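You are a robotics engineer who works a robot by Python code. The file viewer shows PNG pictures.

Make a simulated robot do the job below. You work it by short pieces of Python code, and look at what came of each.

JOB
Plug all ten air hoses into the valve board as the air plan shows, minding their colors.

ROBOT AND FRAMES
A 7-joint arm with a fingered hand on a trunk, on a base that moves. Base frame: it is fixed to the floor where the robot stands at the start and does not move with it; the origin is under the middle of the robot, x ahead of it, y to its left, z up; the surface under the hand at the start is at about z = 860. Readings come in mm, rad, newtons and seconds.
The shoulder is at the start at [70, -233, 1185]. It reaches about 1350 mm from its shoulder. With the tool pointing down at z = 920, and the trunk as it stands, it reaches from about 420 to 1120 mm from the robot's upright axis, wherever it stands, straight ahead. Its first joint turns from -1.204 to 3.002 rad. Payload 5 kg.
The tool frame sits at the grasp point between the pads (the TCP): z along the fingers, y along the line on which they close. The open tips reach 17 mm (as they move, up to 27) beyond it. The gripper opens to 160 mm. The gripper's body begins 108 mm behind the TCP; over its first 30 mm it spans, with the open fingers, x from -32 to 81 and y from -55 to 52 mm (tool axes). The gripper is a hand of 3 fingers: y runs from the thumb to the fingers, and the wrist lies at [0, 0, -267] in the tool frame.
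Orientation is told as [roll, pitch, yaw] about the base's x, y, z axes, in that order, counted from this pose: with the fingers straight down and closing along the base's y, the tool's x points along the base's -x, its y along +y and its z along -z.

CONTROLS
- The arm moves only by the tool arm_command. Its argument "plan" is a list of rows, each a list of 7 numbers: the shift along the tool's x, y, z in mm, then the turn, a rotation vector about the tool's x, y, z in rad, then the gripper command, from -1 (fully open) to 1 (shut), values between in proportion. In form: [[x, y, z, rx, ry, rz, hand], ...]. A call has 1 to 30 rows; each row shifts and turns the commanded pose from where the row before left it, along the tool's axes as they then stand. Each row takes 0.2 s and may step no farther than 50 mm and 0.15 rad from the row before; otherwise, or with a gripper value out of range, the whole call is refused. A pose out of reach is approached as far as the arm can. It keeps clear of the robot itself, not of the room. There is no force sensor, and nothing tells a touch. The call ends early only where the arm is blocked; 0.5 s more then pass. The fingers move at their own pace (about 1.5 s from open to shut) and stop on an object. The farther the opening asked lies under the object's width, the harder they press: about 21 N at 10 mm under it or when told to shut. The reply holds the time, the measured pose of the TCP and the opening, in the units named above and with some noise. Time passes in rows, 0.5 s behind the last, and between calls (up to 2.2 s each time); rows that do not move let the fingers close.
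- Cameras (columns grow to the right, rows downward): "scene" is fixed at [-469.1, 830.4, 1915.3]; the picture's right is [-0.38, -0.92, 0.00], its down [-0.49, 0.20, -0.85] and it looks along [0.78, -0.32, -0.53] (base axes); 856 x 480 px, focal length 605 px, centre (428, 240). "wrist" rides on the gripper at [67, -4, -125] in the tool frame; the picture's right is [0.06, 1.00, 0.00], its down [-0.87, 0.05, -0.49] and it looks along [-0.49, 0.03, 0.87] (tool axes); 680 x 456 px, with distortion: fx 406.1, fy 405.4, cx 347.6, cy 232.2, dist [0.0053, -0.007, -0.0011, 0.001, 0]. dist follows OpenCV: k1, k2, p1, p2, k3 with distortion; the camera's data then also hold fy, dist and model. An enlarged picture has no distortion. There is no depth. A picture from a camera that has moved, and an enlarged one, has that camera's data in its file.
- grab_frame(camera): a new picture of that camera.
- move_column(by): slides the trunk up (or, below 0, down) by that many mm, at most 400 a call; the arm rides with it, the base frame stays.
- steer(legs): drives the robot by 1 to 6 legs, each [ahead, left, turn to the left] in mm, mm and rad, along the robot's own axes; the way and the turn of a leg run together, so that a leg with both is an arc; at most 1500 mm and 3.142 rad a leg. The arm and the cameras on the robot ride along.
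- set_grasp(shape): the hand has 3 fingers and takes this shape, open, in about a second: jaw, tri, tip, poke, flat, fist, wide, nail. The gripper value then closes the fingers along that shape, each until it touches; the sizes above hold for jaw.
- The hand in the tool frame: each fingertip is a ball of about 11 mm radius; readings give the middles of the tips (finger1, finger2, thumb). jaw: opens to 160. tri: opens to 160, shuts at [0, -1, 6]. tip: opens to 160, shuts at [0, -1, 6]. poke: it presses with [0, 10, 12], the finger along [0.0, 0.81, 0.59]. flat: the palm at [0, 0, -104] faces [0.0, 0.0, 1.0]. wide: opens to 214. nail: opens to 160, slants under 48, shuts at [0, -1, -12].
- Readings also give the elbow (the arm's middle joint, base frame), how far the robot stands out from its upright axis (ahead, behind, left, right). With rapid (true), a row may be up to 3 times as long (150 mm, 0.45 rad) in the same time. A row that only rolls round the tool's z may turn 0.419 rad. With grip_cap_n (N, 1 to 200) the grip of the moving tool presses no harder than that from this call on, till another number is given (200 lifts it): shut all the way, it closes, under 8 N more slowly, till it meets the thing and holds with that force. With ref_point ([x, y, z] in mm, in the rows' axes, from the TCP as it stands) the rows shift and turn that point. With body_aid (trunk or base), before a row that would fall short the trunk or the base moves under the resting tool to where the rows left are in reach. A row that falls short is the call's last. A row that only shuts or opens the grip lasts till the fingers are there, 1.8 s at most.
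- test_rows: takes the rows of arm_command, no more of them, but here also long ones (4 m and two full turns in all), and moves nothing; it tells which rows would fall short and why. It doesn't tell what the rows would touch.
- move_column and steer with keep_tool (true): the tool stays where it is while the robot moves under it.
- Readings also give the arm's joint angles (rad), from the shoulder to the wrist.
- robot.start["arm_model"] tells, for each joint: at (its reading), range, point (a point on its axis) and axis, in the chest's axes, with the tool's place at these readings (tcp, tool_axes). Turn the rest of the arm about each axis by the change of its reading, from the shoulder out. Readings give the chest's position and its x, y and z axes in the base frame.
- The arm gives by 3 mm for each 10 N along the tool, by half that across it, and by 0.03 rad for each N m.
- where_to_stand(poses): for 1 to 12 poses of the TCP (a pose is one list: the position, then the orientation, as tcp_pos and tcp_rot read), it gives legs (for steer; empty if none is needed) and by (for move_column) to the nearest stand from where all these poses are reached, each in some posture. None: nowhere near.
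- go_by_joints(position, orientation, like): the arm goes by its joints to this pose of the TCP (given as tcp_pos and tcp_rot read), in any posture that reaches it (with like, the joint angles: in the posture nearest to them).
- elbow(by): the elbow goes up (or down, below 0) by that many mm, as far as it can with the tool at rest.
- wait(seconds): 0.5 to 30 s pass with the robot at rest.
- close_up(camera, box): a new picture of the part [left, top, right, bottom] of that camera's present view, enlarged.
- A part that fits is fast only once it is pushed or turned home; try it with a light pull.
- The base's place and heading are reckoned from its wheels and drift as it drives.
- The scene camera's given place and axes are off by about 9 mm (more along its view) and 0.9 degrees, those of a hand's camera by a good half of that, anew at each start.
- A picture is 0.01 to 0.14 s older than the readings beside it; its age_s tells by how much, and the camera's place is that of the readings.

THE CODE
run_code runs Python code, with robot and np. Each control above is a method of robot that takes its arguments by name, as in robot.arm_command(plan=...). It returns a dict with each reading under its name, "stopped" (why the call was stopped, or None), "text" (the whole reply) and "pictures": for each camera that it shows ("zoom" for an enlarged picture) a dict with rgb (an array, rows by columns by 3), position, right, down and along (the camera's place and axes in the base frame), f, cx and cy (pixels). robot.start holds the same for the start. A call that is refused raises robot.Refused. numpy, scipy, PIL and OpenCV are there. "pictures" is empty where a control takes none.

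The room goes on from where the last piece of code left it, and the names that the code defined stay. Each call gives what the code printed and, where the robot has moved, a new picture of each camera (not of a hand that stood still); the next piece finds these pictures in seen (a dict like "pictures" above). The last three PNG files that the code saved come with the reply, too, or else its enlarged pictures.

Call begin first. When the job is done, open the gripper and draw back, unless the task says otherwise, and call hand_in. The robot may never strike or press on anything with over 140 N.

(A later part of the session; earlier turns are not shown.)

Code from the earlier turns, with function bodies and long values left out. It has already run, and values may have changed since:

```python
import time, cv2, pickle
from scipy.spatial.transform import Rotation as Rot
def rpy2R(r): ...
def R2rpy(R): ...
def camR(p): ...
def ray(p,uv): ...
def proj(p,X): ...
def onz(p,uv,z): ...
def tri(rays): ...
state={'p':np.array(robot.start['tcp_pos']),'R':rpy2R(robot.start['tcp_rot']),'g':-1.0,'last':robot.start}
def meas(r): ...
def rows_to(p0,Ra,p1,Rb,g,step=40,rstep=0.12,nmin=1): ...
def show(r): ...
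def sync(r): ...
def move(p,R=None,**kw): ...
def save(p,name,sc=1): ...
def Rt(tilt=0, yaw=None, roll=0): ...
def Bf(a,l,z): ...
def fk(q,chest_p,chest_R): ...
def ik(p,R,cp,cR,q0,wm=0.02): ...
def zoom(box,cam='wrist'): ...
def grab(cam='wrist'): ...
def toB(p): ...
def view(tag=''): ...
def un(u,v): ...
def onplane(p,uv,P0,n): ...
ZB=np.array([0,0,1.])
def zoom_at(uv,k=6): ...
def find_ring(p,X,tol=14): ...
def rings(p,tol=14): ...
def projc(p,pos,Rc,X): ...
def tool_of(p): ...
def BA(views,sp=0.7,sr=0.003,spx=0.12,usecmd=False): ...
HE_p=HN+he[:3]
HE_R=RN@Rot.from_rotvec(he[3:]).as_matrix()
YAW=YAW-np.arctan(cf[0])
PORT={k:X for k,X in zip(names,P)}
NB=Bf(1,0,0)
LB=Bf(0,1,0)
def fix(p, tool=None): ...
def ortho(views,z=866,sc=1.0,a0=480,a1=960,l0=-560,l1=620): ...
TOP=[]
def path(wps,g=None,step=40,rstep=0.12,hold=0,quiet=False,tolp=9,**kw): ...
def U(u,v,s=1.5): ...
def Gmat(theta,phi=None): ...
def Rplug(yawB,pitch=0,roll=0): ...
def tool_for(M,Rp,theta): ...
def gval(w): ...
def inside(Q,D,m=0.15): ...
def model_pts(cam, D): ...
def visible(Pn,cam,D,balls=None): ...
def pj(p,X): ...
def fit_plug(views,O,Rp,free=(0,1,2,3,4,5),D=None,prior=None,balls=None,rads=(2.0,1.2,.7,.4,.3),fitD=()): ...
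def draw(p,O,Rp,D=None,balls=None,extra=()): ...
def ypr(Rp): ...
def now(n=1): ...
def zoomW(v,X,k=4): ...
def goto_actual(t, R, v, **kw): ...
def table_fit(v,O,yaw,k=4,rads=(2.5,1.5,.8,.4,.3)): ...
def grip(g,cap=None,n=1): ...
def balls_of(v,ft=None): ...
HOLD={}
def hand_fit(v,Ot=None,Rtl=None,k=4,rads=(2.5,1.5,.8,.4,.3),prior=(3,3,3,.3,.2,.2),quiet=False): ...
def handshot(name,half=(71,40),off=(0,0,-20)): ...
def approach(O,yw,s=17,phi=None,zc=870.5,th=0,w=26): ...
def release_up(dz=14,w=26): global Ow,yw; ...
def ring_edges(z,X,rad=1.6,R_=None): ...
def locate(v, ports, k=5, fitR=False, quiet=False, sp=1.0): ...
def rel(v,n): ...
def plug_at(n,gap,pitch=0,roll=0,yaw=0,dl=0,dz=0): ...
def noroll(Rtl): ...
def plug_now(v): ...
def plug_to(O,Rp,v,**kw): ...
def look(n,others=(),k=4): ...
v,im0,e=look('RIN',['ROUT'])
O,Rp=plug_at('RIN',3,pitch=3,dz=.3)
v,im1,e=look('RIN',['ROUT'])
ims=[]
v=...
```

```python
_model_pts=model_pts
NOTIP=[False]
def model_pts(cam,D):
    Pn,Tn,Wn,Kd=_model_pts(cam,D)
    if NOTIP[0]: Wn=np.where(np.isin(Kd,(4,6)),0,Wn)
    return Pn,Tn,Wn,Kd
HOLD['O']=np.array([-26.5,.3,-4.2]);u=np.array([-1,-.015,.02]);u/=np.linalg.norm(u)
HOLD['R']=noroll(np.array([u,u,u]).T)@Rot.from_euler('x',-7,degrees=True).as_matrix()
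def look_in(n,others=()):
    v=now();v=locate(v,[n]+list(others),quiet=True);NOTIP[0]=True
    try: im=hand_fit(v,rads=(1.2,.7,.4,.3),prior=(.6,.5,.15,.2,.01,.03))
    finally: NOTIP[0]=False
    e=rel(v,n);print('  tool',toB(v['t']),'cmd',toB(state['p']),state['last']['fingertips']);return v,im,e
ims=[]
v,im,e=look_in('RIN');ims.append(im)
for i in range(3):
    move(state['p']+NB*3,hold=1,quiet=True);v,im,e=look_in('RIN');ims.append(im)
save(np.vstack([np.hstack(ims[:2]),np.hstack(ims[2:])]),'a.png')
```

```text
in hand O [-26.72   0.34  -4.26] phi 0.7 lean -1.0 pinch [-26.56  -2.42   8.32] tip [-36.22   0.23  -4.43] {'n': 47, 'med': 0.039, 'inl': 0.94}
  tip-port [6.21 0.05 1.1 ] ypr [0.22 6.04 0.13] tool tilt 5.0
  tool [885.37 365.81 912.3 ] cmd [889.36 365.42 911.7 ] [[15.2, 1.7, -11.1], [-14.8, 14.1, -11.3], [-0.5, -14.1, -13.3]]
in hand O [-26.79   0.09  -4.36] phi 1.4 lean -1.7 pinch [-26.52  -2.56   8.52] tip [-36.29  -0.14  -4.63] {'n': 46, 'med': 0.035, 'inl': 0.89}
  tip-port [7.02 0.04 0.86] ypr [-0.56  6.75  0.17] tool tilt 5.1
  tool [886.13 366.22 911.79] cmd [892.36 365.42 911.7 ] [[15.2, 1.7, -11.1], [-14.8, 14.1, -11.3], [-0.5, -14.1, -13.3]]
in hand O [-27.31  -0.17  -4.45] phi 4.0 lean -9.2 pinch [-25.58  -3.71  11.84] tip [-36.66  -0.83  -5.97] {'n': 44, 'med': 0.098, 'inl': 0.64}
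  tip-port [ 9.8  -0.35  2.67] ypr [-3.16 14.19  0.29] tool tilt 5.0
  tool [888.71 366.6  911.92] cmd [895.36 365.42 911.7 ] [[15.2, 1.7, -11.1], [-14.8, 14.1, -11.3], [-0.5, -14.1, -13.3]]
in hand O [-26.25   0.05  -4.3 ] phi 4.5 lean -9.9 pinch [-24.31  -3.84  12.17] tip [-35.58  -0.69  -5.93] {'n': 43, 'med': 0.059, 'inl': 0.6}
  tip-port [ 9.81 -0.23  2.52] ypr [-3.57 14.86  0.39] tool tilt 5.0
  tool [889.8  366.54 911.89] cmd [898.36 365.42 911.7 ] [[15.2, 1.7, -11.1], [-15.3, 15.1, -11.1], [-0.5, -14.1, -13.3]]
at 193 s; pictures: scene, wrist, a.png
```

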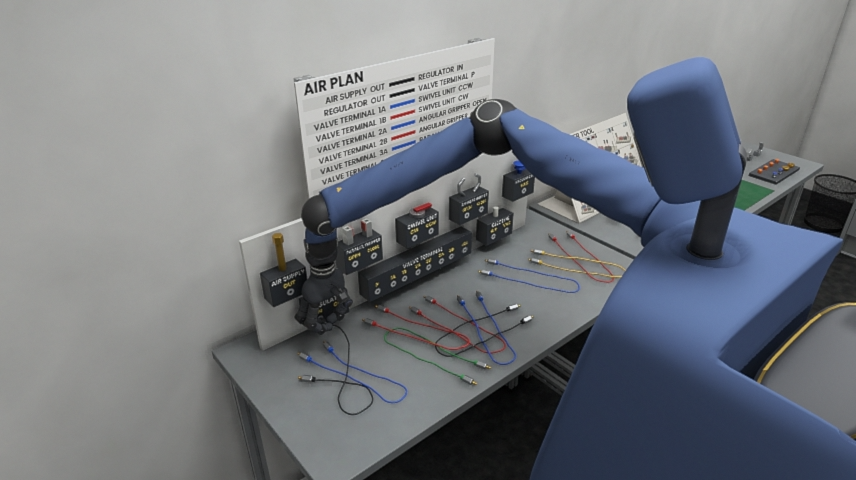

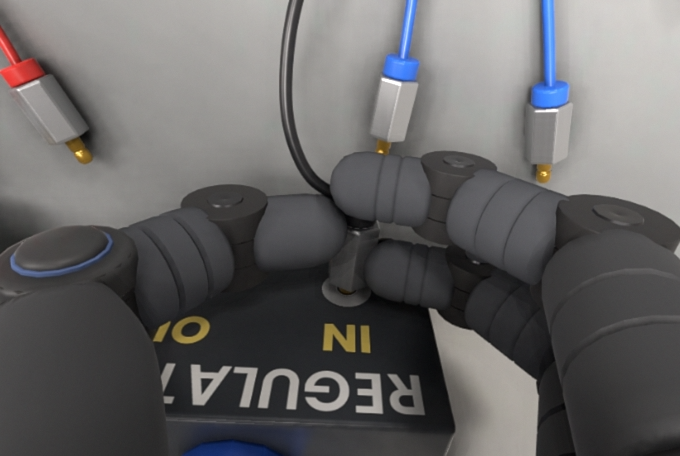

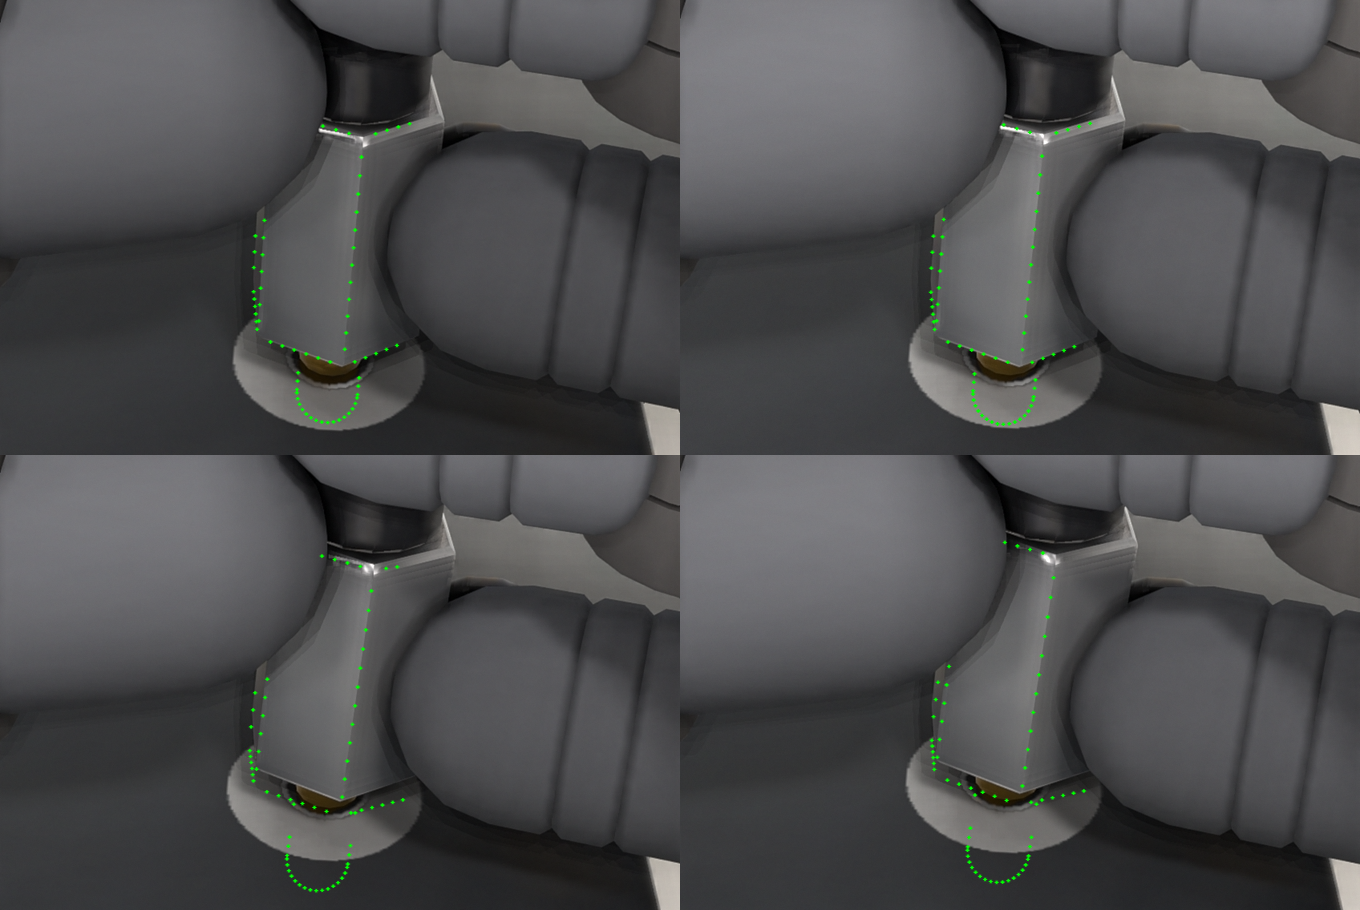

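```python
move(state['p']-NB*9,hold=1)
v=now();v=locate(v,['RIN']);print(toB(v['t']))
z0=zoomW(v,PORT['RIN']-NB*15,4)
grip(gval(22),cap=200,n=2)
v=now();v=locate(v,['RIN']);z1_=zoomW(v,PORT['RIN']-NB*15,4);print(toB(v['t']))
save(np.hstack([z0['rgb'],z1_['rgb']]),'a.png')
handshot('b',off=(-10,0,-10),half=(71,40))
```

```text
t 194.1 B [888.98 366.47 912.7 ] w 0.1 err [-0.38  1.05  1.  ] [-2. -1. -2.] q [1.761, 0.03, -2.143, 1.288, -1.042, 0.244, 1.286]
locate [('RIN', 57)] d [ 0.78 -0.33 -0.44] [ 0.2  -0.65  0.46] R 9.090 res 0.020
[889.27 366.17 912.15]
grip w 22.5 [[15.2, 22.2, -12.1], [-14.6, 21.5, -11.6], [-0.8, -22.6, -12.7]] [889.57 365.34 913.  ]
locate [('RIN', 61)] d [-0.38  0.23 -1.06] [ 0.48 -1.84 -0.36] R 9.090 res 0.024
[889.46 365.82 911.79]
b mm/px 0.4374517081276861 [[15.2, 22.2, -12.1], [-14.6, 21.5, -11.6], [-0.8, -22.6, -12.7]]
at 195 s; pictures: scene, wrist, a.png, b.png
```

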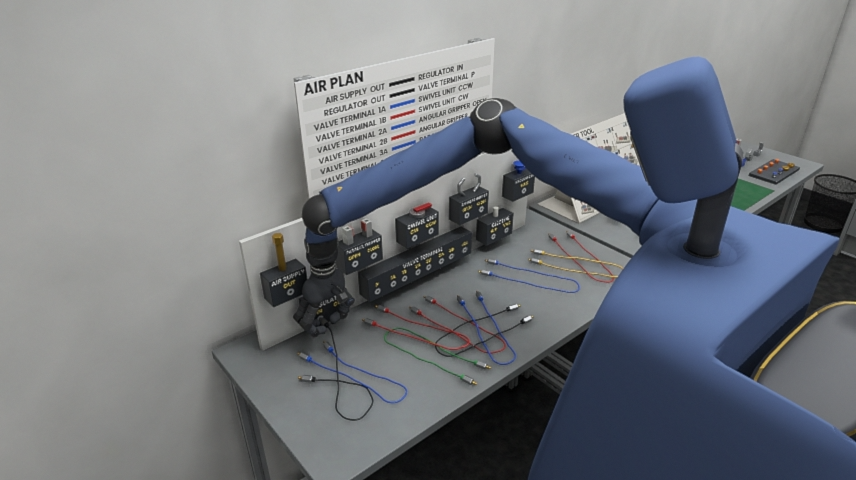

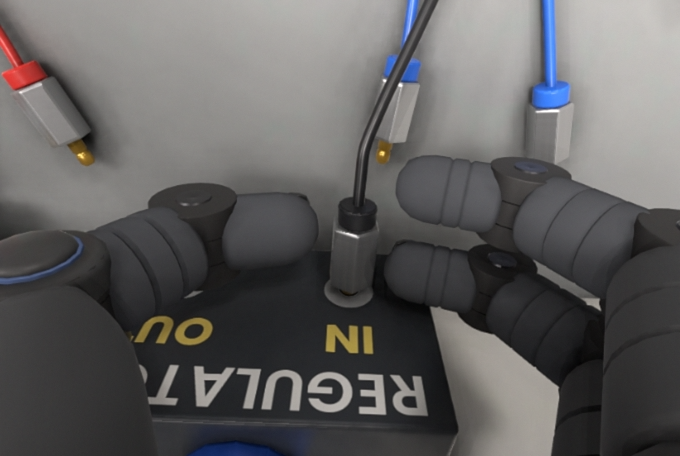

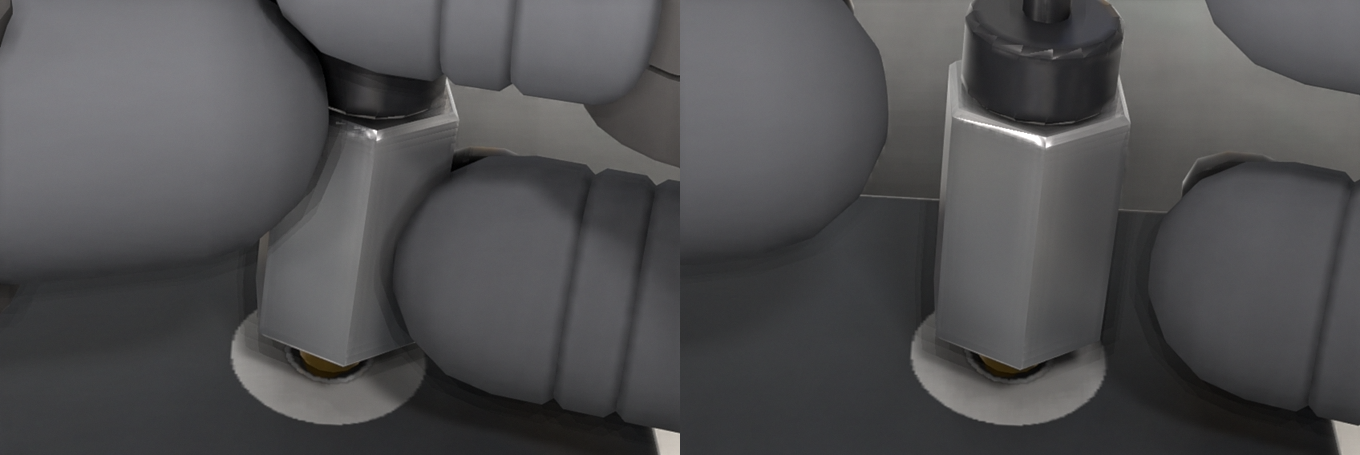

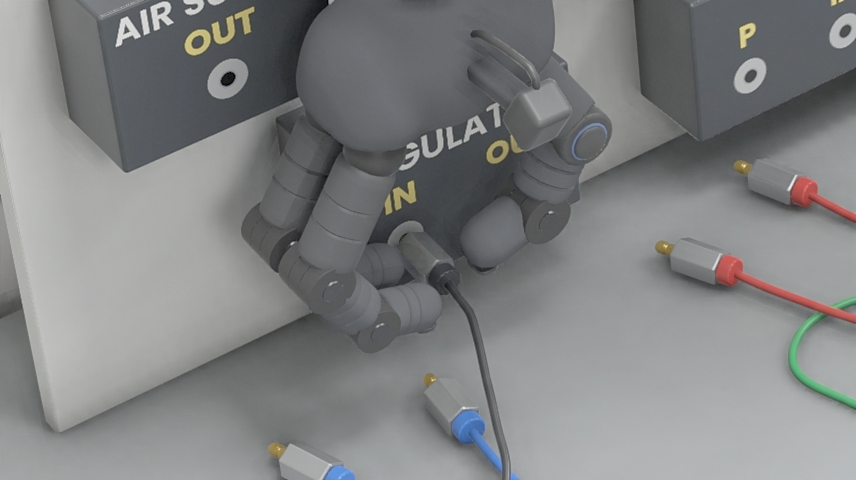

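```python
def port_fit(zs,n,gap=5,roll=0,prior=(4,.3,.3,.3,.1,.1),rads=(2.5,1.5,.8,.4,.3)):
    NOTIP[0]=True
    try: O,Rp,D,q=fit_plug(zs,PORT[n]-NB*gap,Rplug(0,0,roll),prior=prior,rads=rads)
    finally: NOTIP[0]=False
    print(n,'hex front',toB(O-PORT[n]),'ypr',ypr(Rp),q);return O,Rp
O,Rp=port_fit([z1_],'RIN')
grip(gval(34))
move(state['p']-NB*10+[0,0,3],hold=1)
move(state['p']+[0,0,35],hold=1)
move(Bf(845,366,975),Rt(-5),hold=2)
v=now();v=locate(v,['RIN','ROUT']);z2_=zoomW(v,PORT['RIN']-NB*15,4)
O,Rp=port_fit([z2_],'RIN');O,Rp=port_fit([z1_,z2_],'RIN')
save(np.hstack([draw(z1_,O,Rp),draw(z2_,O,Rp)]),'a.png')
S=grab('scene');uv=pj(S,PORT['RIN'])[0];save(zoom([uv[0]-40,uv[1]-20,uv[0]+40,uv[1]+25],'scene'),'b.png')
```

```text
RIN hex front [-5.76  0.16  0.54] ypr [-0.63  5.   -3.29] {'n': 100, 'med': 0.042, 'inl': 0.83}
grip w 32.9 [[15.2, 27.1, -12.5], [-15.3, 27.1, -11.5], [0.1, -28.7, -12.8]] [889.48 365.37 912.8 ]
t 196.7 B [877.63 366.31 915.3 ] w 32.9 err [-1.73  0.89  0.6 ] [-0. -1. -4.] q [1.766, 0.04, -2.133, 1.323, -1.049, 0.23, 1.306]
t 197.5 B [877.76 366.06 948.7 ] w 32.9 err [-1.6   0.64 -1.  ] [-0.  1. -4.] q [1.808, 0.045, -2.122, 1.342, -1.066, 0.262, 1.312]
t 198.4 B [843.23 369.81 975.  ] w 32.9 err [-1.77  3.81  0.  ] [-1. -2. -2.] q [1.819, 0.031, -2.091, 1.295, -1.164, 0.449, 1.276]
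locate [('RIN', 63), ('ROUT', 90)] d [ 0.27 -0.17  0.02] [ 0.24 -1.18 -0.48] R 9.092 res 0.020
RIN hex front [-6.4   0.19  2.08] ypr [-0.62  5.38 -3.18] {'n': 110, 'med': 0.045, 'inl': 0.78}
RIN hex front [-5.7   0.16  0.53] ypr [-0.65  5.03 -3.38] {'n': 211, 'med': 0.057, 'inl': 0.74}
at 198 s; pictures: scene, wrist, a.png, b.png
```

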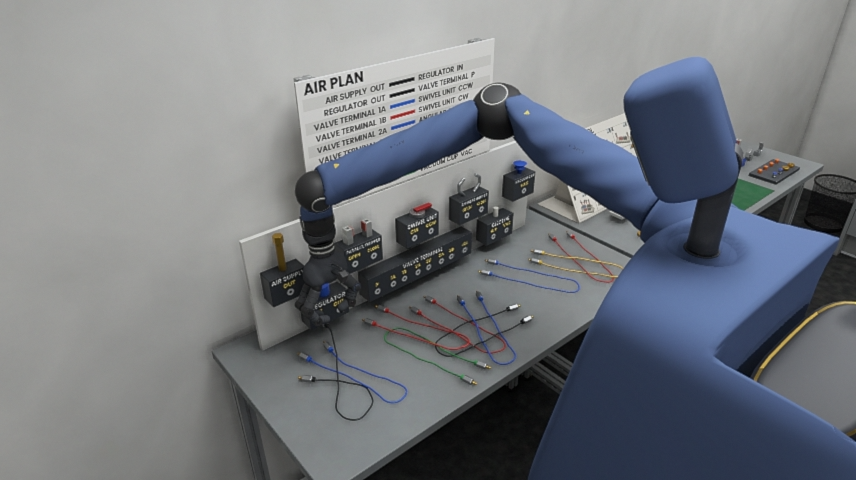

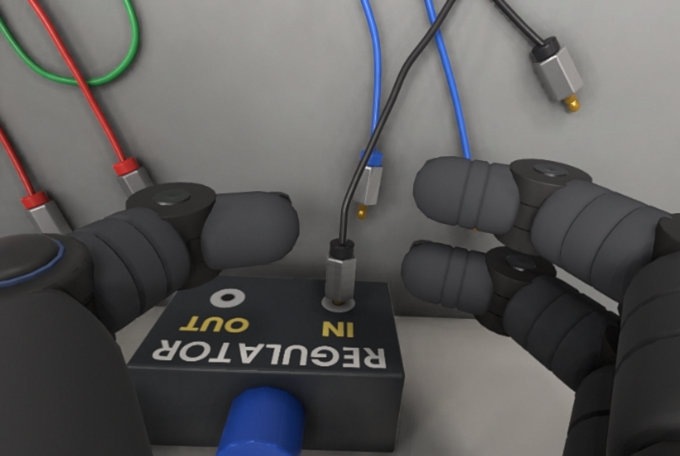

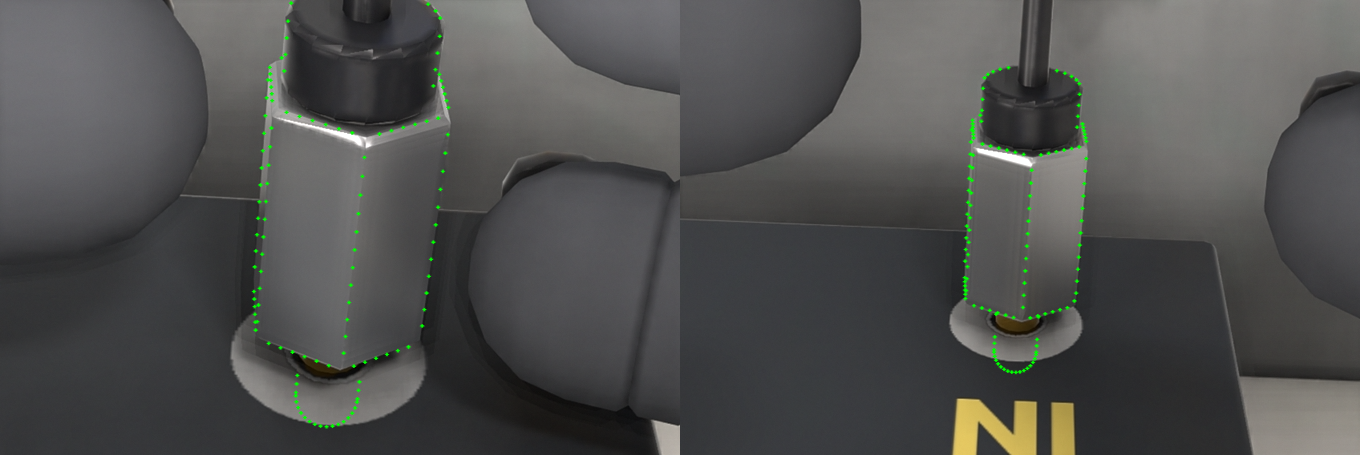

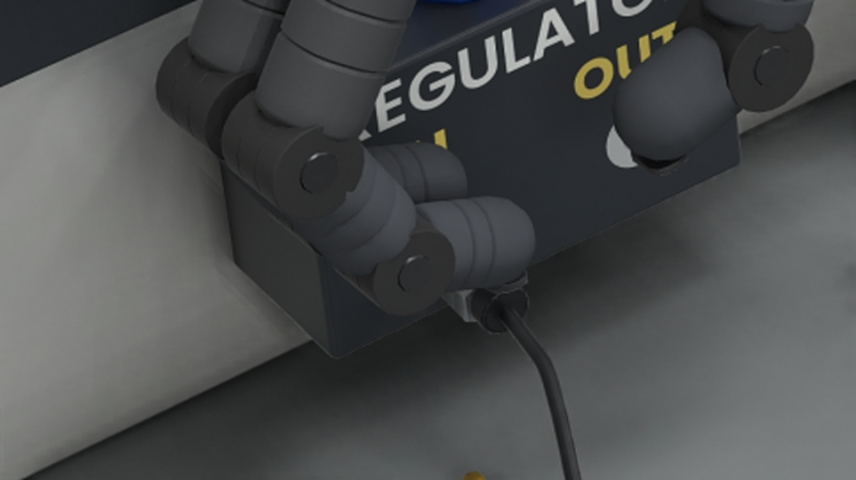

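```python
RV=Rplug(0)@Gmat(0,0).T   # upright hand, tool -x toward the board
grip(gval(20))
ft=np.array(state['last']['fingertips']);TB=np.array([0,-22.5,-13.0])
def thumb_to(X,v,R=None,**kw):
    R=RV if R is None else R
    return goto_actual(X-R@TB,R,v,**kw)
rear=PORT['RIN']-NB*(5.7+29.8)-ZB*1.5
v=now();thumb_to(rear-NB*16-LB*16+ZB*30,v,hold=1)
v=now();thumb_to(rear-NB*16-LB*16,v,step=10,hold=1)
v=now();v=locate(v,['RIN']);thumb_to(rear-NB*14-LB*8,v,step=4,hold=1)
def look_port(n,gap=5,k=3.5):
    v=now();v=locate(v,[n],quiet=True);z=zoomW(v,PORT[n]-NB*20,k)
    NOTIP[0]=True
    try: O,Rp,D,q=fit_plug([z],PORT[n]-NB*gap,Rplug(0,2,0),prior=(4,.3,.15,.3,.03,.1),balls=balls_of(v),rads=(2.5,1.5,.8,.4,.3))
    finally: NOTIP[0]=False
    print(n,'hex front',toB(O-PORT[n]),'ypr',ypr(Rp),q,'tool',toB(v['t']),'lag',toB(state['p']-v['t']));return v,draw(z,O,Rp),-toB(O-PORT[n])[0]
v,im,gap=look_port('RIN');save(im,'a.png')
```

```text
grip w 19.7 [[14.9, 19.6, -12.4], [-16.1, 19.3, -11.8], [-0.3, -22.0, -13.9]] [843.   370.09 975.  ]
t 200.7 B [867.15 371.01 935.5 ] w 19.6 err [-1.08  1.55  0.47] [-9. -2. -1.] q [1.777, 0.019, -2.122, 1.274, -1.103, 0.346, 1.285]
t 201.8 B [865.25 372.33 903.5 ] w 19.6 err [-1.68  0.82 -0.93] [-7. -3.  1.] q [1.737, 0.019, -2.126, 1.265, -1.08, 0.311, 1.285]
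locate [('RIN', 60)] d [ 0.44 -0.64 -0.5 ] [ 0.21 -0.59 -0.48] R 9.090 res 0.022
t 202.7 B [867.85 380.73 907.1 ] w 19.7 err [-1.62 -0.02  1.16] [-4. -6.  1.] q [1.737, 0.002, -2.128, 1.243, -1.084, 0.323, 1.283]
RIN hex front [-6.32  0.53  0.77] ypr [-2.11  1.88 -3.77] {'n': 90, 'med': 0.032, 'inl': 0.86} tool [868.41 380.87 905.7 ] lag [ 1.06 -0.12  0.24]
at 203 s; pictures: scene, wrist, a.png
```

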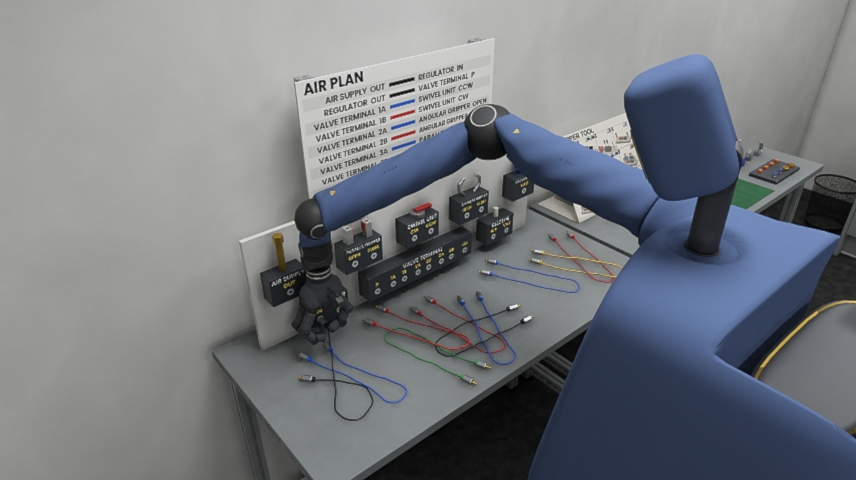

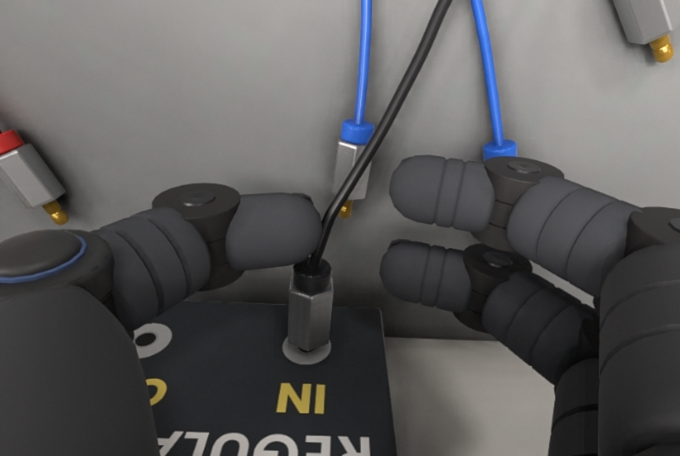

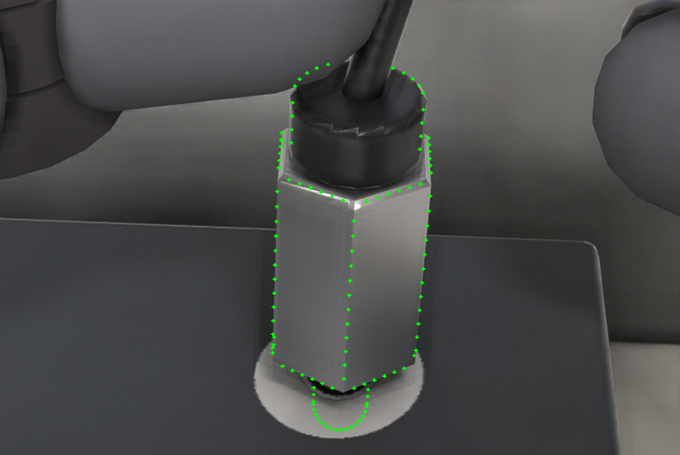

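```python
ims=[]
for i in range(6):
    move(state['p']+NB*2.5,hold=1,quiet=True);v,im,gap=look_port('RIN',gap);ims.append(im)
    if toB(state['p']-v['t'])[0]>7.5 or gap<.8: break
print(state['last']['fingertips'])
save(np.hstack(ims[-2:]),'a.png')
```

```text
RIN hex front [-6.35  0.55  0.8 ] ypr [-2.18  1.72 -3.83] {'n': 86, 'med': 0.031, 'inl': 0.85} tool [870.54 381.16 905.46] lag [ 1.43 -0.4   0.48]
RIN hex front [-6.28  0.67  0.97] ypr [-2.98  1.67 -4.25] {'n': 86, 'med': 0.04, 'inl': 0.79} tool [872.11 381.68 905.87] lag [ 2.36 -0.92  0.07]
RIN hex front [-6.27  0.76  0.91] ypr [-3.33  2.01 -3.6 ] {'n': 81, 'med': 0.032, 'inl': 0.79} tool [872.86 382.25 905.34] lag [ 4.11 -1.49  0.6 ]
RIN hex front [-5.59  0.67  0.82] ypr [-2.91  1.59 -2.98] {'n': 80, 'med': 0.029, 'inl': 0.84} tool [874.29 381.89 905.18] lag [ 5.18 -1.14  0.76]
RIN hex front [-6.25  1.58  9.84] ypr [ 0.3  32.96 -2.29] {'n': 64, 'med': 0.125, 'inl': 0.61} tool [877.99 381.66 905.1 ] lag [ 3.98 -0.91  0.84]
RIN hex front [-6.26  0.69  8.72] ypr [-1.76 28.47 -0.34] {'n': 77, 'med': 0.079, 'inl': 0.68} tool [878.78 381.22 905.06] lag [ 5.69 -0.46  0.88]
[[15.0, 20.0, -11.4], [-15.4, 20.2, -12.3], [0.2, -23.3, -13.3]]
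at 207 s; pictures: scene, wrist, a.png
```

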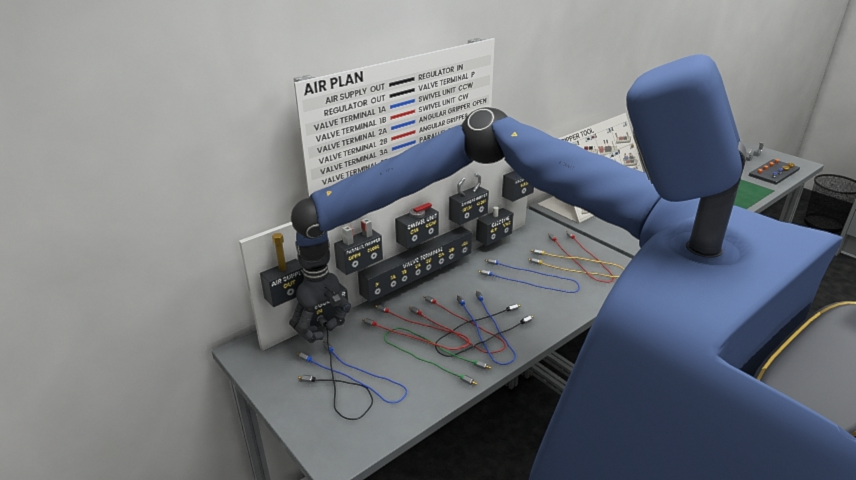

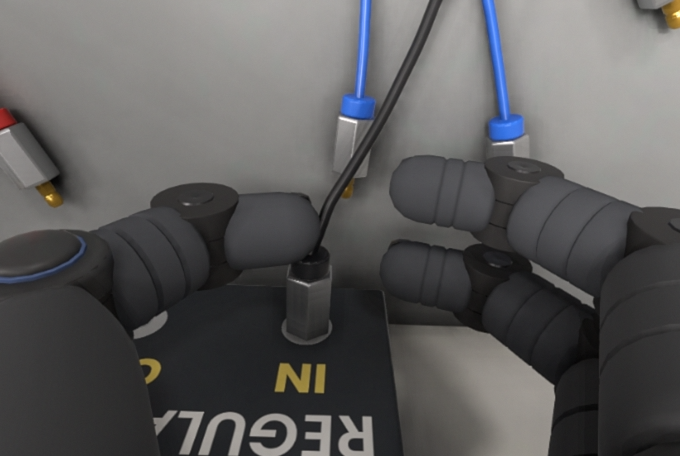

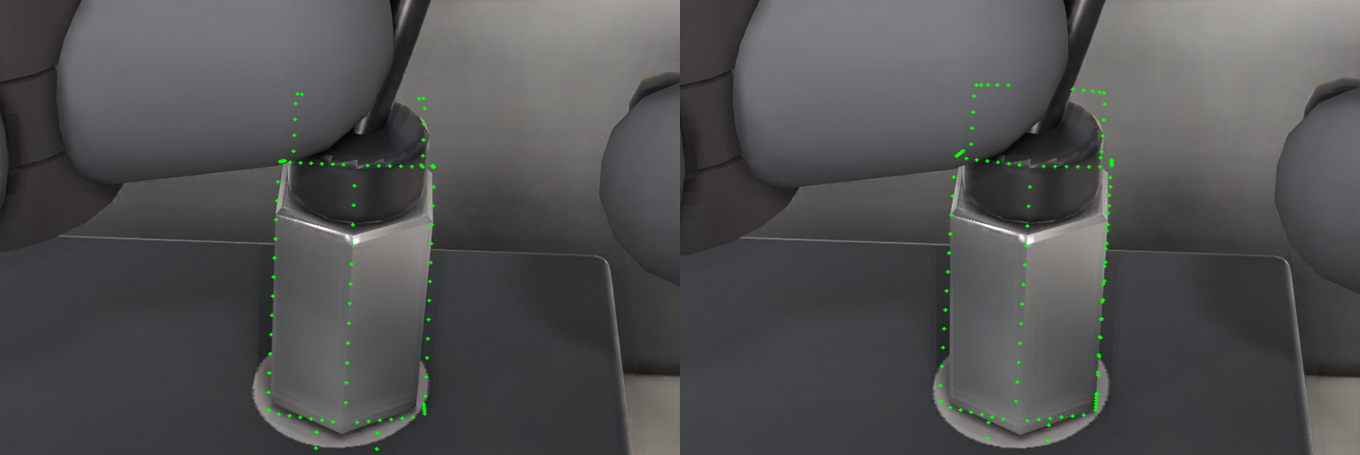

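```python
def gap_fit(v,z,n,gaps=(0,1.5,3,4.5,6),rolls=(0,),quiet=False):
    best=None;NOTIP[0]=True;bl=balls_of(v)
    try:
        for g_ in gaps:
          for ro in rolls:
            O,Rp,D,q=fit_plug([z],PORT[n]-NB*g_+ZB*.4,Rplug(0,1,ro),prior=(2,.2,.05,.3,.01,.05),balls=bl,rads=(1.2,.7,.4,.3))
            sc=q['inl']*q['n']
            if best is None or sc>best[0]: best=(sc,O,Rp,q)
    finally: NOTIP[0]=False
    _,O,Rp,q=best
    if not quiet: print(n,'hex front',toB(O-PORT[n]),'ypr',ypr(Rp),q,'tool',toB(v['t']),'lag',toB(state['p']-v['t']))
    return -toB(O-PORT[n])[0],draw(z,O,Rp,balls=bl),O,Rp
def look_port(n,k=3.5,**kw):
    v=now();v=locate(v,[n],quiet=True);z=zoomW(v,PORT[n]-NB*18,k)
    gap,im,_,_=gap_fit(v,z,n,**kw);return v,im,gap
v,im0,gap=look_port('RIN')
move(state['p']+NB*2.5,hold=1,quiet=True);v,im1,gap=look_port('RIN')
move(state['p']-NB*14,hold=1,quiet=True);v,im2,gap=look_port('RIN')
save(np.hstack([im1,im2]),'a.png')
move(state['p']-LB*8,hold=1,quiet=True);move(state['p']+[0,0,40],quiet=True);move(Bf(820,340,1000),Rt(0),hold=1)
S=grab('scene');uv=pj(S,PORT['RIN'])[0];save(zoom([uv[0]-40,uv[1]-20,uv[0]+40,uv[1]+25],'scene'),'b.png')
```

```text
RIN hex front [-1.76  0.52  0.84] ypr [-1.6   0.92 -0.87] {'n': 100, 'med': 0.051, 'inl': 0.85} tool [878.76 381.21 905.09] lag [ 5.71 -0.46  0.85]
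RIN hex front [-1.22  0.49  0.44] ypr [-1.24  1.42 -0.86] {'n': 99, 'med': 0.062, 'inl': 0.84} tool [879.17 381.09 905.06] lag [ 7.8  -0.34  0.89]
RIN hex front [-0.82  1.08  0.43] ypr [-1.35  2.99  0.2 ] {'n': 102, 'med': 0.105, 'inl': 0.64} tool [873.19 381.31 906.52] lag [-0.22 -0.56 -0.58]
t 211.6 B [ 817.69  340.96 1000.2 ] w 19.8 err [-2.31  0.96  0.2 ] [-4.  1.  2.] q [1.869, 0.126, -2.059, 1.494, -1.145, 0.323, 1.37]
at 212 s; pictures: scene, wrist, a.png, b.png
```

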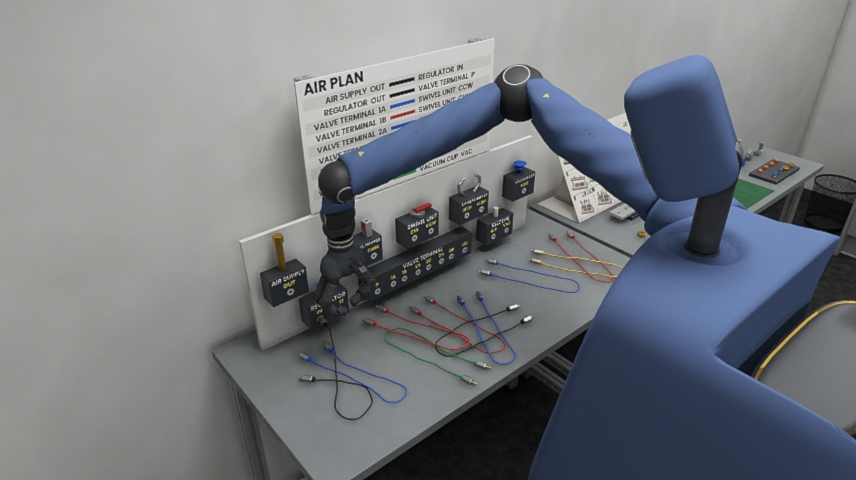

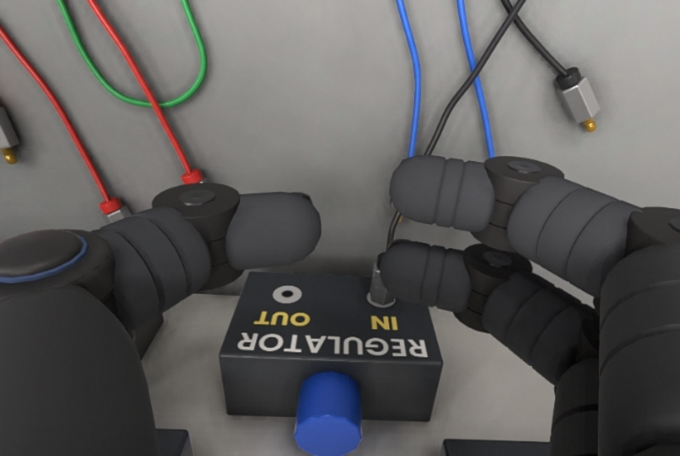

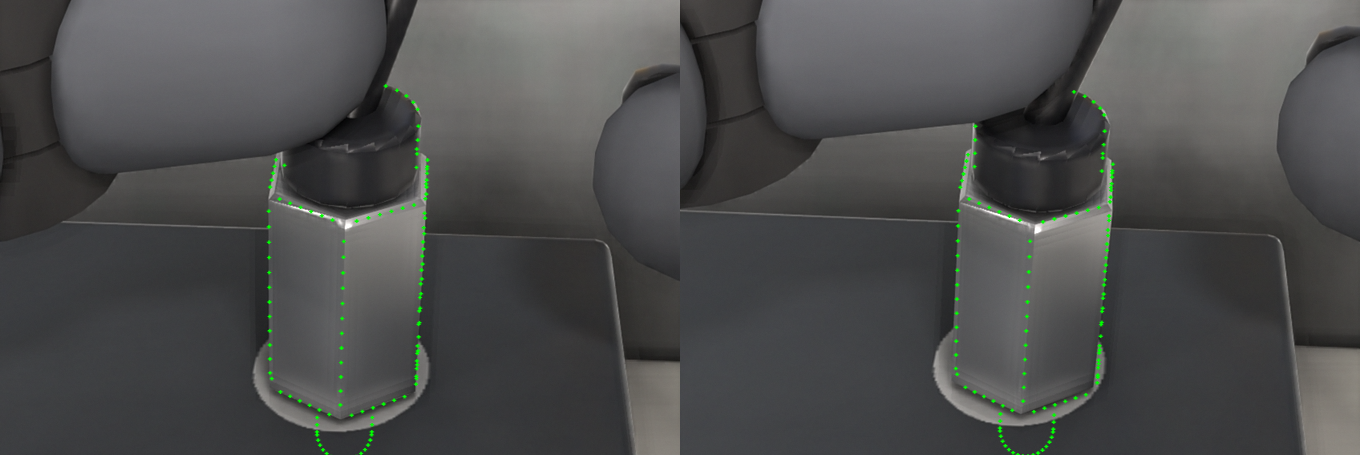

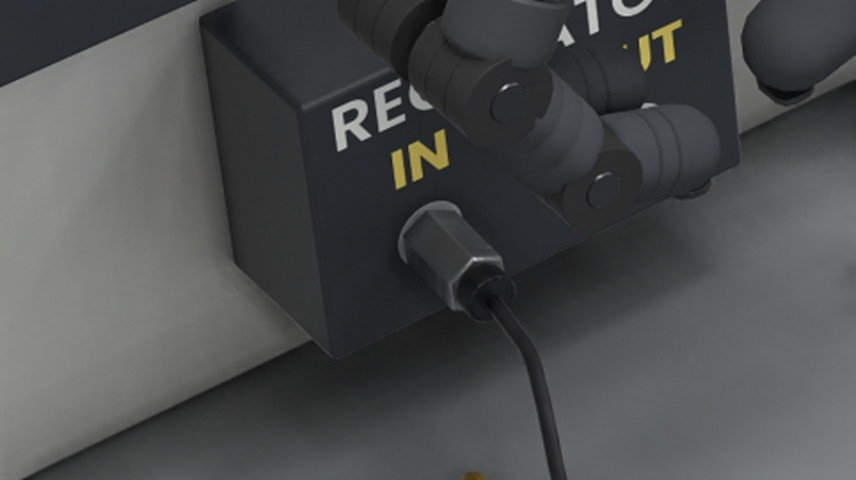

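```python
SEATED={'RIN':'black1'}
def survey(ls,a=660,zz=1130,tilt=-8,name='a.png',sc=1.4,**kw):
    global TOP
    if state['g']>-0.9:
        move(state['p'],g=-1,quiet=True)
    TOP=[]
    for l in ls:
        move(Bf(a,l,zz),Rt(tilt),hold=1,quiet=True);TOP.append(now())
    save(grid(ortho(TOP,sc=sc,**kw),sc,**kw),name)
def grid(im,sc,a0=480,a1=960,l0=-560,l1=620,z=None):
    im=im.copy()
    for l in range(int(np.ceil(l0/100))*100,l1,100):
        x=int((l1-l)*sc);cv2.line(im,(x,0),(x,8),(0,255,255),1);cv2.putText(im,str(l),(x-14,22),0,.4,(0,255,255),1,cv2.LINE_AA)
    for a_ in range(int(np.ceil(a0/100))*100,a1,100):
        y=int((a1-a_)*sc);cv2.putText(im,str(a_),(2,y+4),0,.4,(0,255,255),1,cv2.LINE_AA)
        for l in range(int(np.ceil(l0/100))*100,l1,100): cv2.drawMarker(im,(int((l1-l)*sc),y),(0,255,255),cv2.MARKER_CROSS,5,1)
    return im
move(Bf(700,340,1100),Rt(0),quiet=True)
survey([380,100],a=620,a0=450,l0=-200)
v=TOP[-1];z=zoomW(v,Bf(660,80,864),2.2);save(z['rgb'][::-1,::-1],'b.png',1.6)
```

```text
at 219 s; pictures: scene, wrist, a.png, b.png
```

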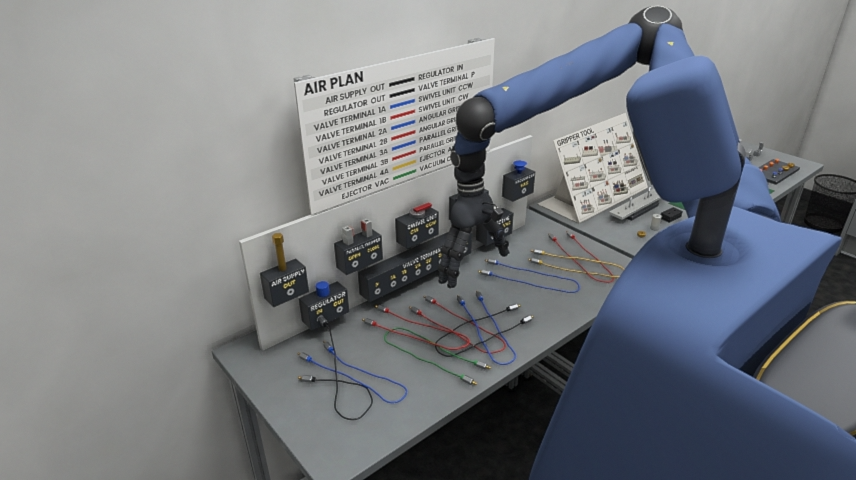

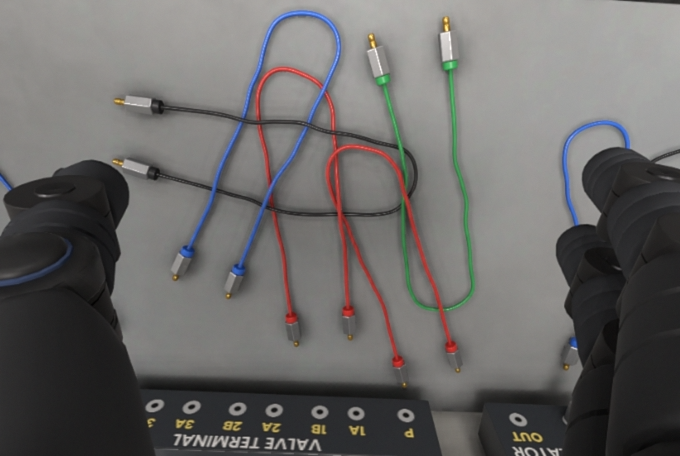

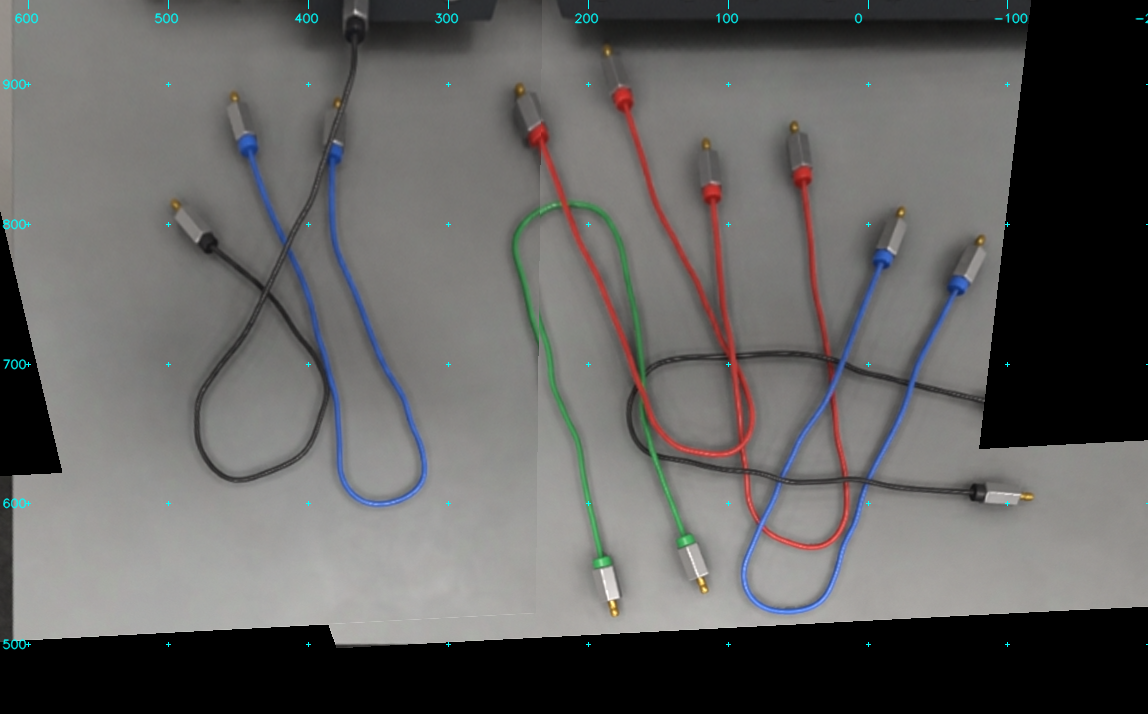

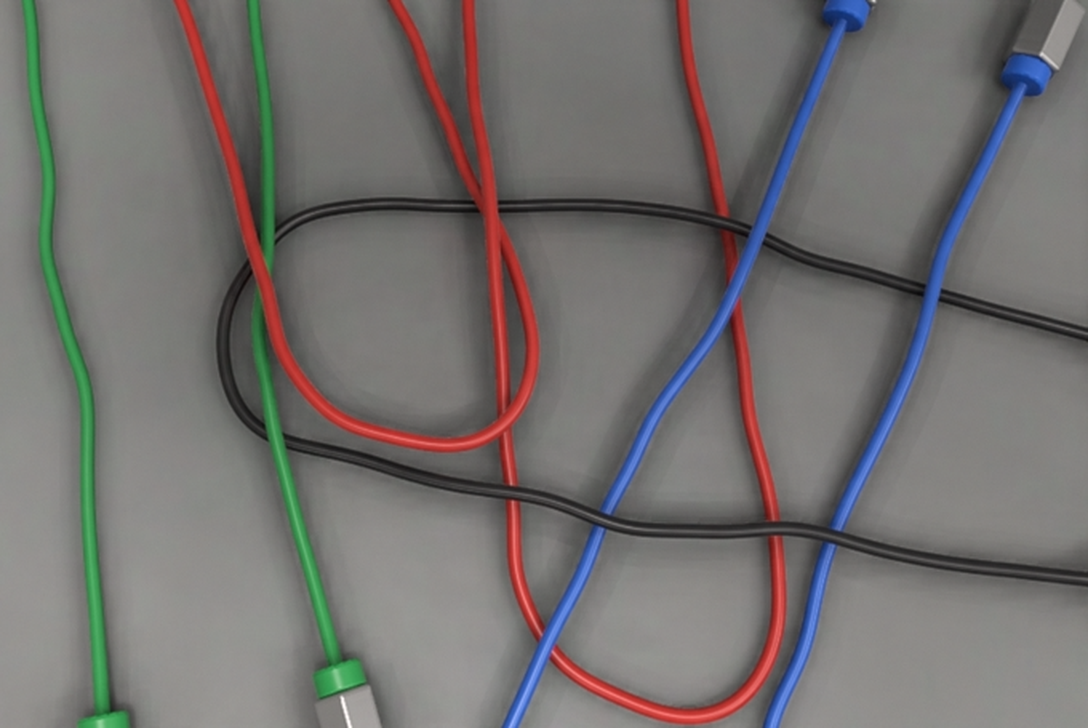

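```python
def cam_pose(target,az,el,dist,roll=0):
    # tool pose whose camera looks at target from azimuth az (0: from the robot's side, + turns heading left), elevation el
    R=Rt(90-el-29.4,YAW+np.radians(az));d=(R@HE_R)[:,2]
    return target-d*dist-R@HE_p,R
CV=[]
move(Bf(720,330,1080),Rt(0),quiet=True)
for az,el,dist in ((50,40,260),(0,50,230),(-40,40,260)):
    t,R=cam_pose(PORT['RIN']-NB*15,az,el,dist);print(toB(t))
    move(t,R,hold=2);v=now();v=locate(v,['RIN','ROUT','SUP']);CV.append(zoomW(v,PORT['RIN']-NB*15,6))
NOTIP[0]=True
O,Rp,D,q=fit_plug(CV,PORT['RIN']-NB*1,Rplug(0),rads=(2,1.2,.7,.4,.3));print(toB(O-PORT['RIN']),ypr(Rp),q)
O,Rp,D,q=fit_plug(CV,O,Rp,rads=(.7,.4,.3),fitD=('L','Rh','C','Rc'));print(toB(O-PORT['RIN']),ypr(Rp),q,D)
for z in CV:
    O2,Rp2,_,q=fit_plug([z],O,Rp,D=D,rads=(.7,.4,.3));print(toB(O2-PORT['RIN']),ypr(Rp2),q)
NOTIP[0]=False
save(np.hstack([CV[0]['rgb'][::-1,::-1],draw(CV[2],O,Rp,D)[::-1,::-1]]),'a.png')
```

```text
[843.2  292.37 991.5 ]
t 223.8 B [842.89 296.13 992.5 ] w 159.9 err [-0.31  3.76  1.  ] [-5. -4. -3.] q [1.927, 0.342, -2.189, 1.742, -0.724, 0.059, 0.545]
locate [('RIN', 60), ('ROUT', 90)] d [-0.16  0.55  0.55] [-2.35 -1.47 -1.82] R 9.091 res 0.021
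[840.84 365.32 983.86]
t 225.9 B [839.74 367.64 983.1 ] w 159.9 err [-1.1   2.32 -0.76] [-7. -5. -6.] q [1.862, 0.094, -2.072, 1.536, -1.091, 0.113, 1.454]
locate [('RIN', 62), ('ROUT', 90)] d [ 0.45  0.18 -0.12] [-1.39  1.22 -1.95] R 9.093 res 0.021
[828.55 426.08 991.5 ]
t 228.4 B [829.03 426.2  991.7 ] w 159.9 err [0.48 0.13 0.2 ] [-5. -3. -1.] q [1.874, -0.15, -2.103, 1.4, -1.283, 0.099, 2.22]
locate [('RIN', 53), ('ROUT', 90), ('SUP', 90)] d [-0.57  0.96 -0.4 ] [ 0.17 -1.26 -0.1 ] R 9.092 res 0.023
[-0.65  0.45  0.  ] [-2.03  1.49 -3.94] {'n': 328, 'med': 0.144, 'inl': 0.51}
[-0.61  0.52 -0.15] [-1.78  0.35 -2.95] {'n': 318, 'med': 0.08, 'inl': 0.69} {'L': np.float64(24.265271578398565), 'Rh': np.float64(8.533058809292985), 'C': np.float64(5.900173388272696), 'Rc': np.float64(6.4169690603592695), 'P': 9.5, 'r': 2.9}
[-0.49  0.68 -0.43] [-1.7   0.07 -0.98] {'n': 105, 'med': 0.059, 'inl': 0.76}
[-0.25  0.45 -0.65] [-2.01  0.27 -2.86] {'n': 109, 'med': 0.061, 'inl': 0.66}
[ 0.    0.27 -0.17] [-1.29  1.87 -4.5 ] {'n': 105, 'med': 0.069, 'inl': 0.71}
at 228 s; pictures: scene, wrist, a.png
```

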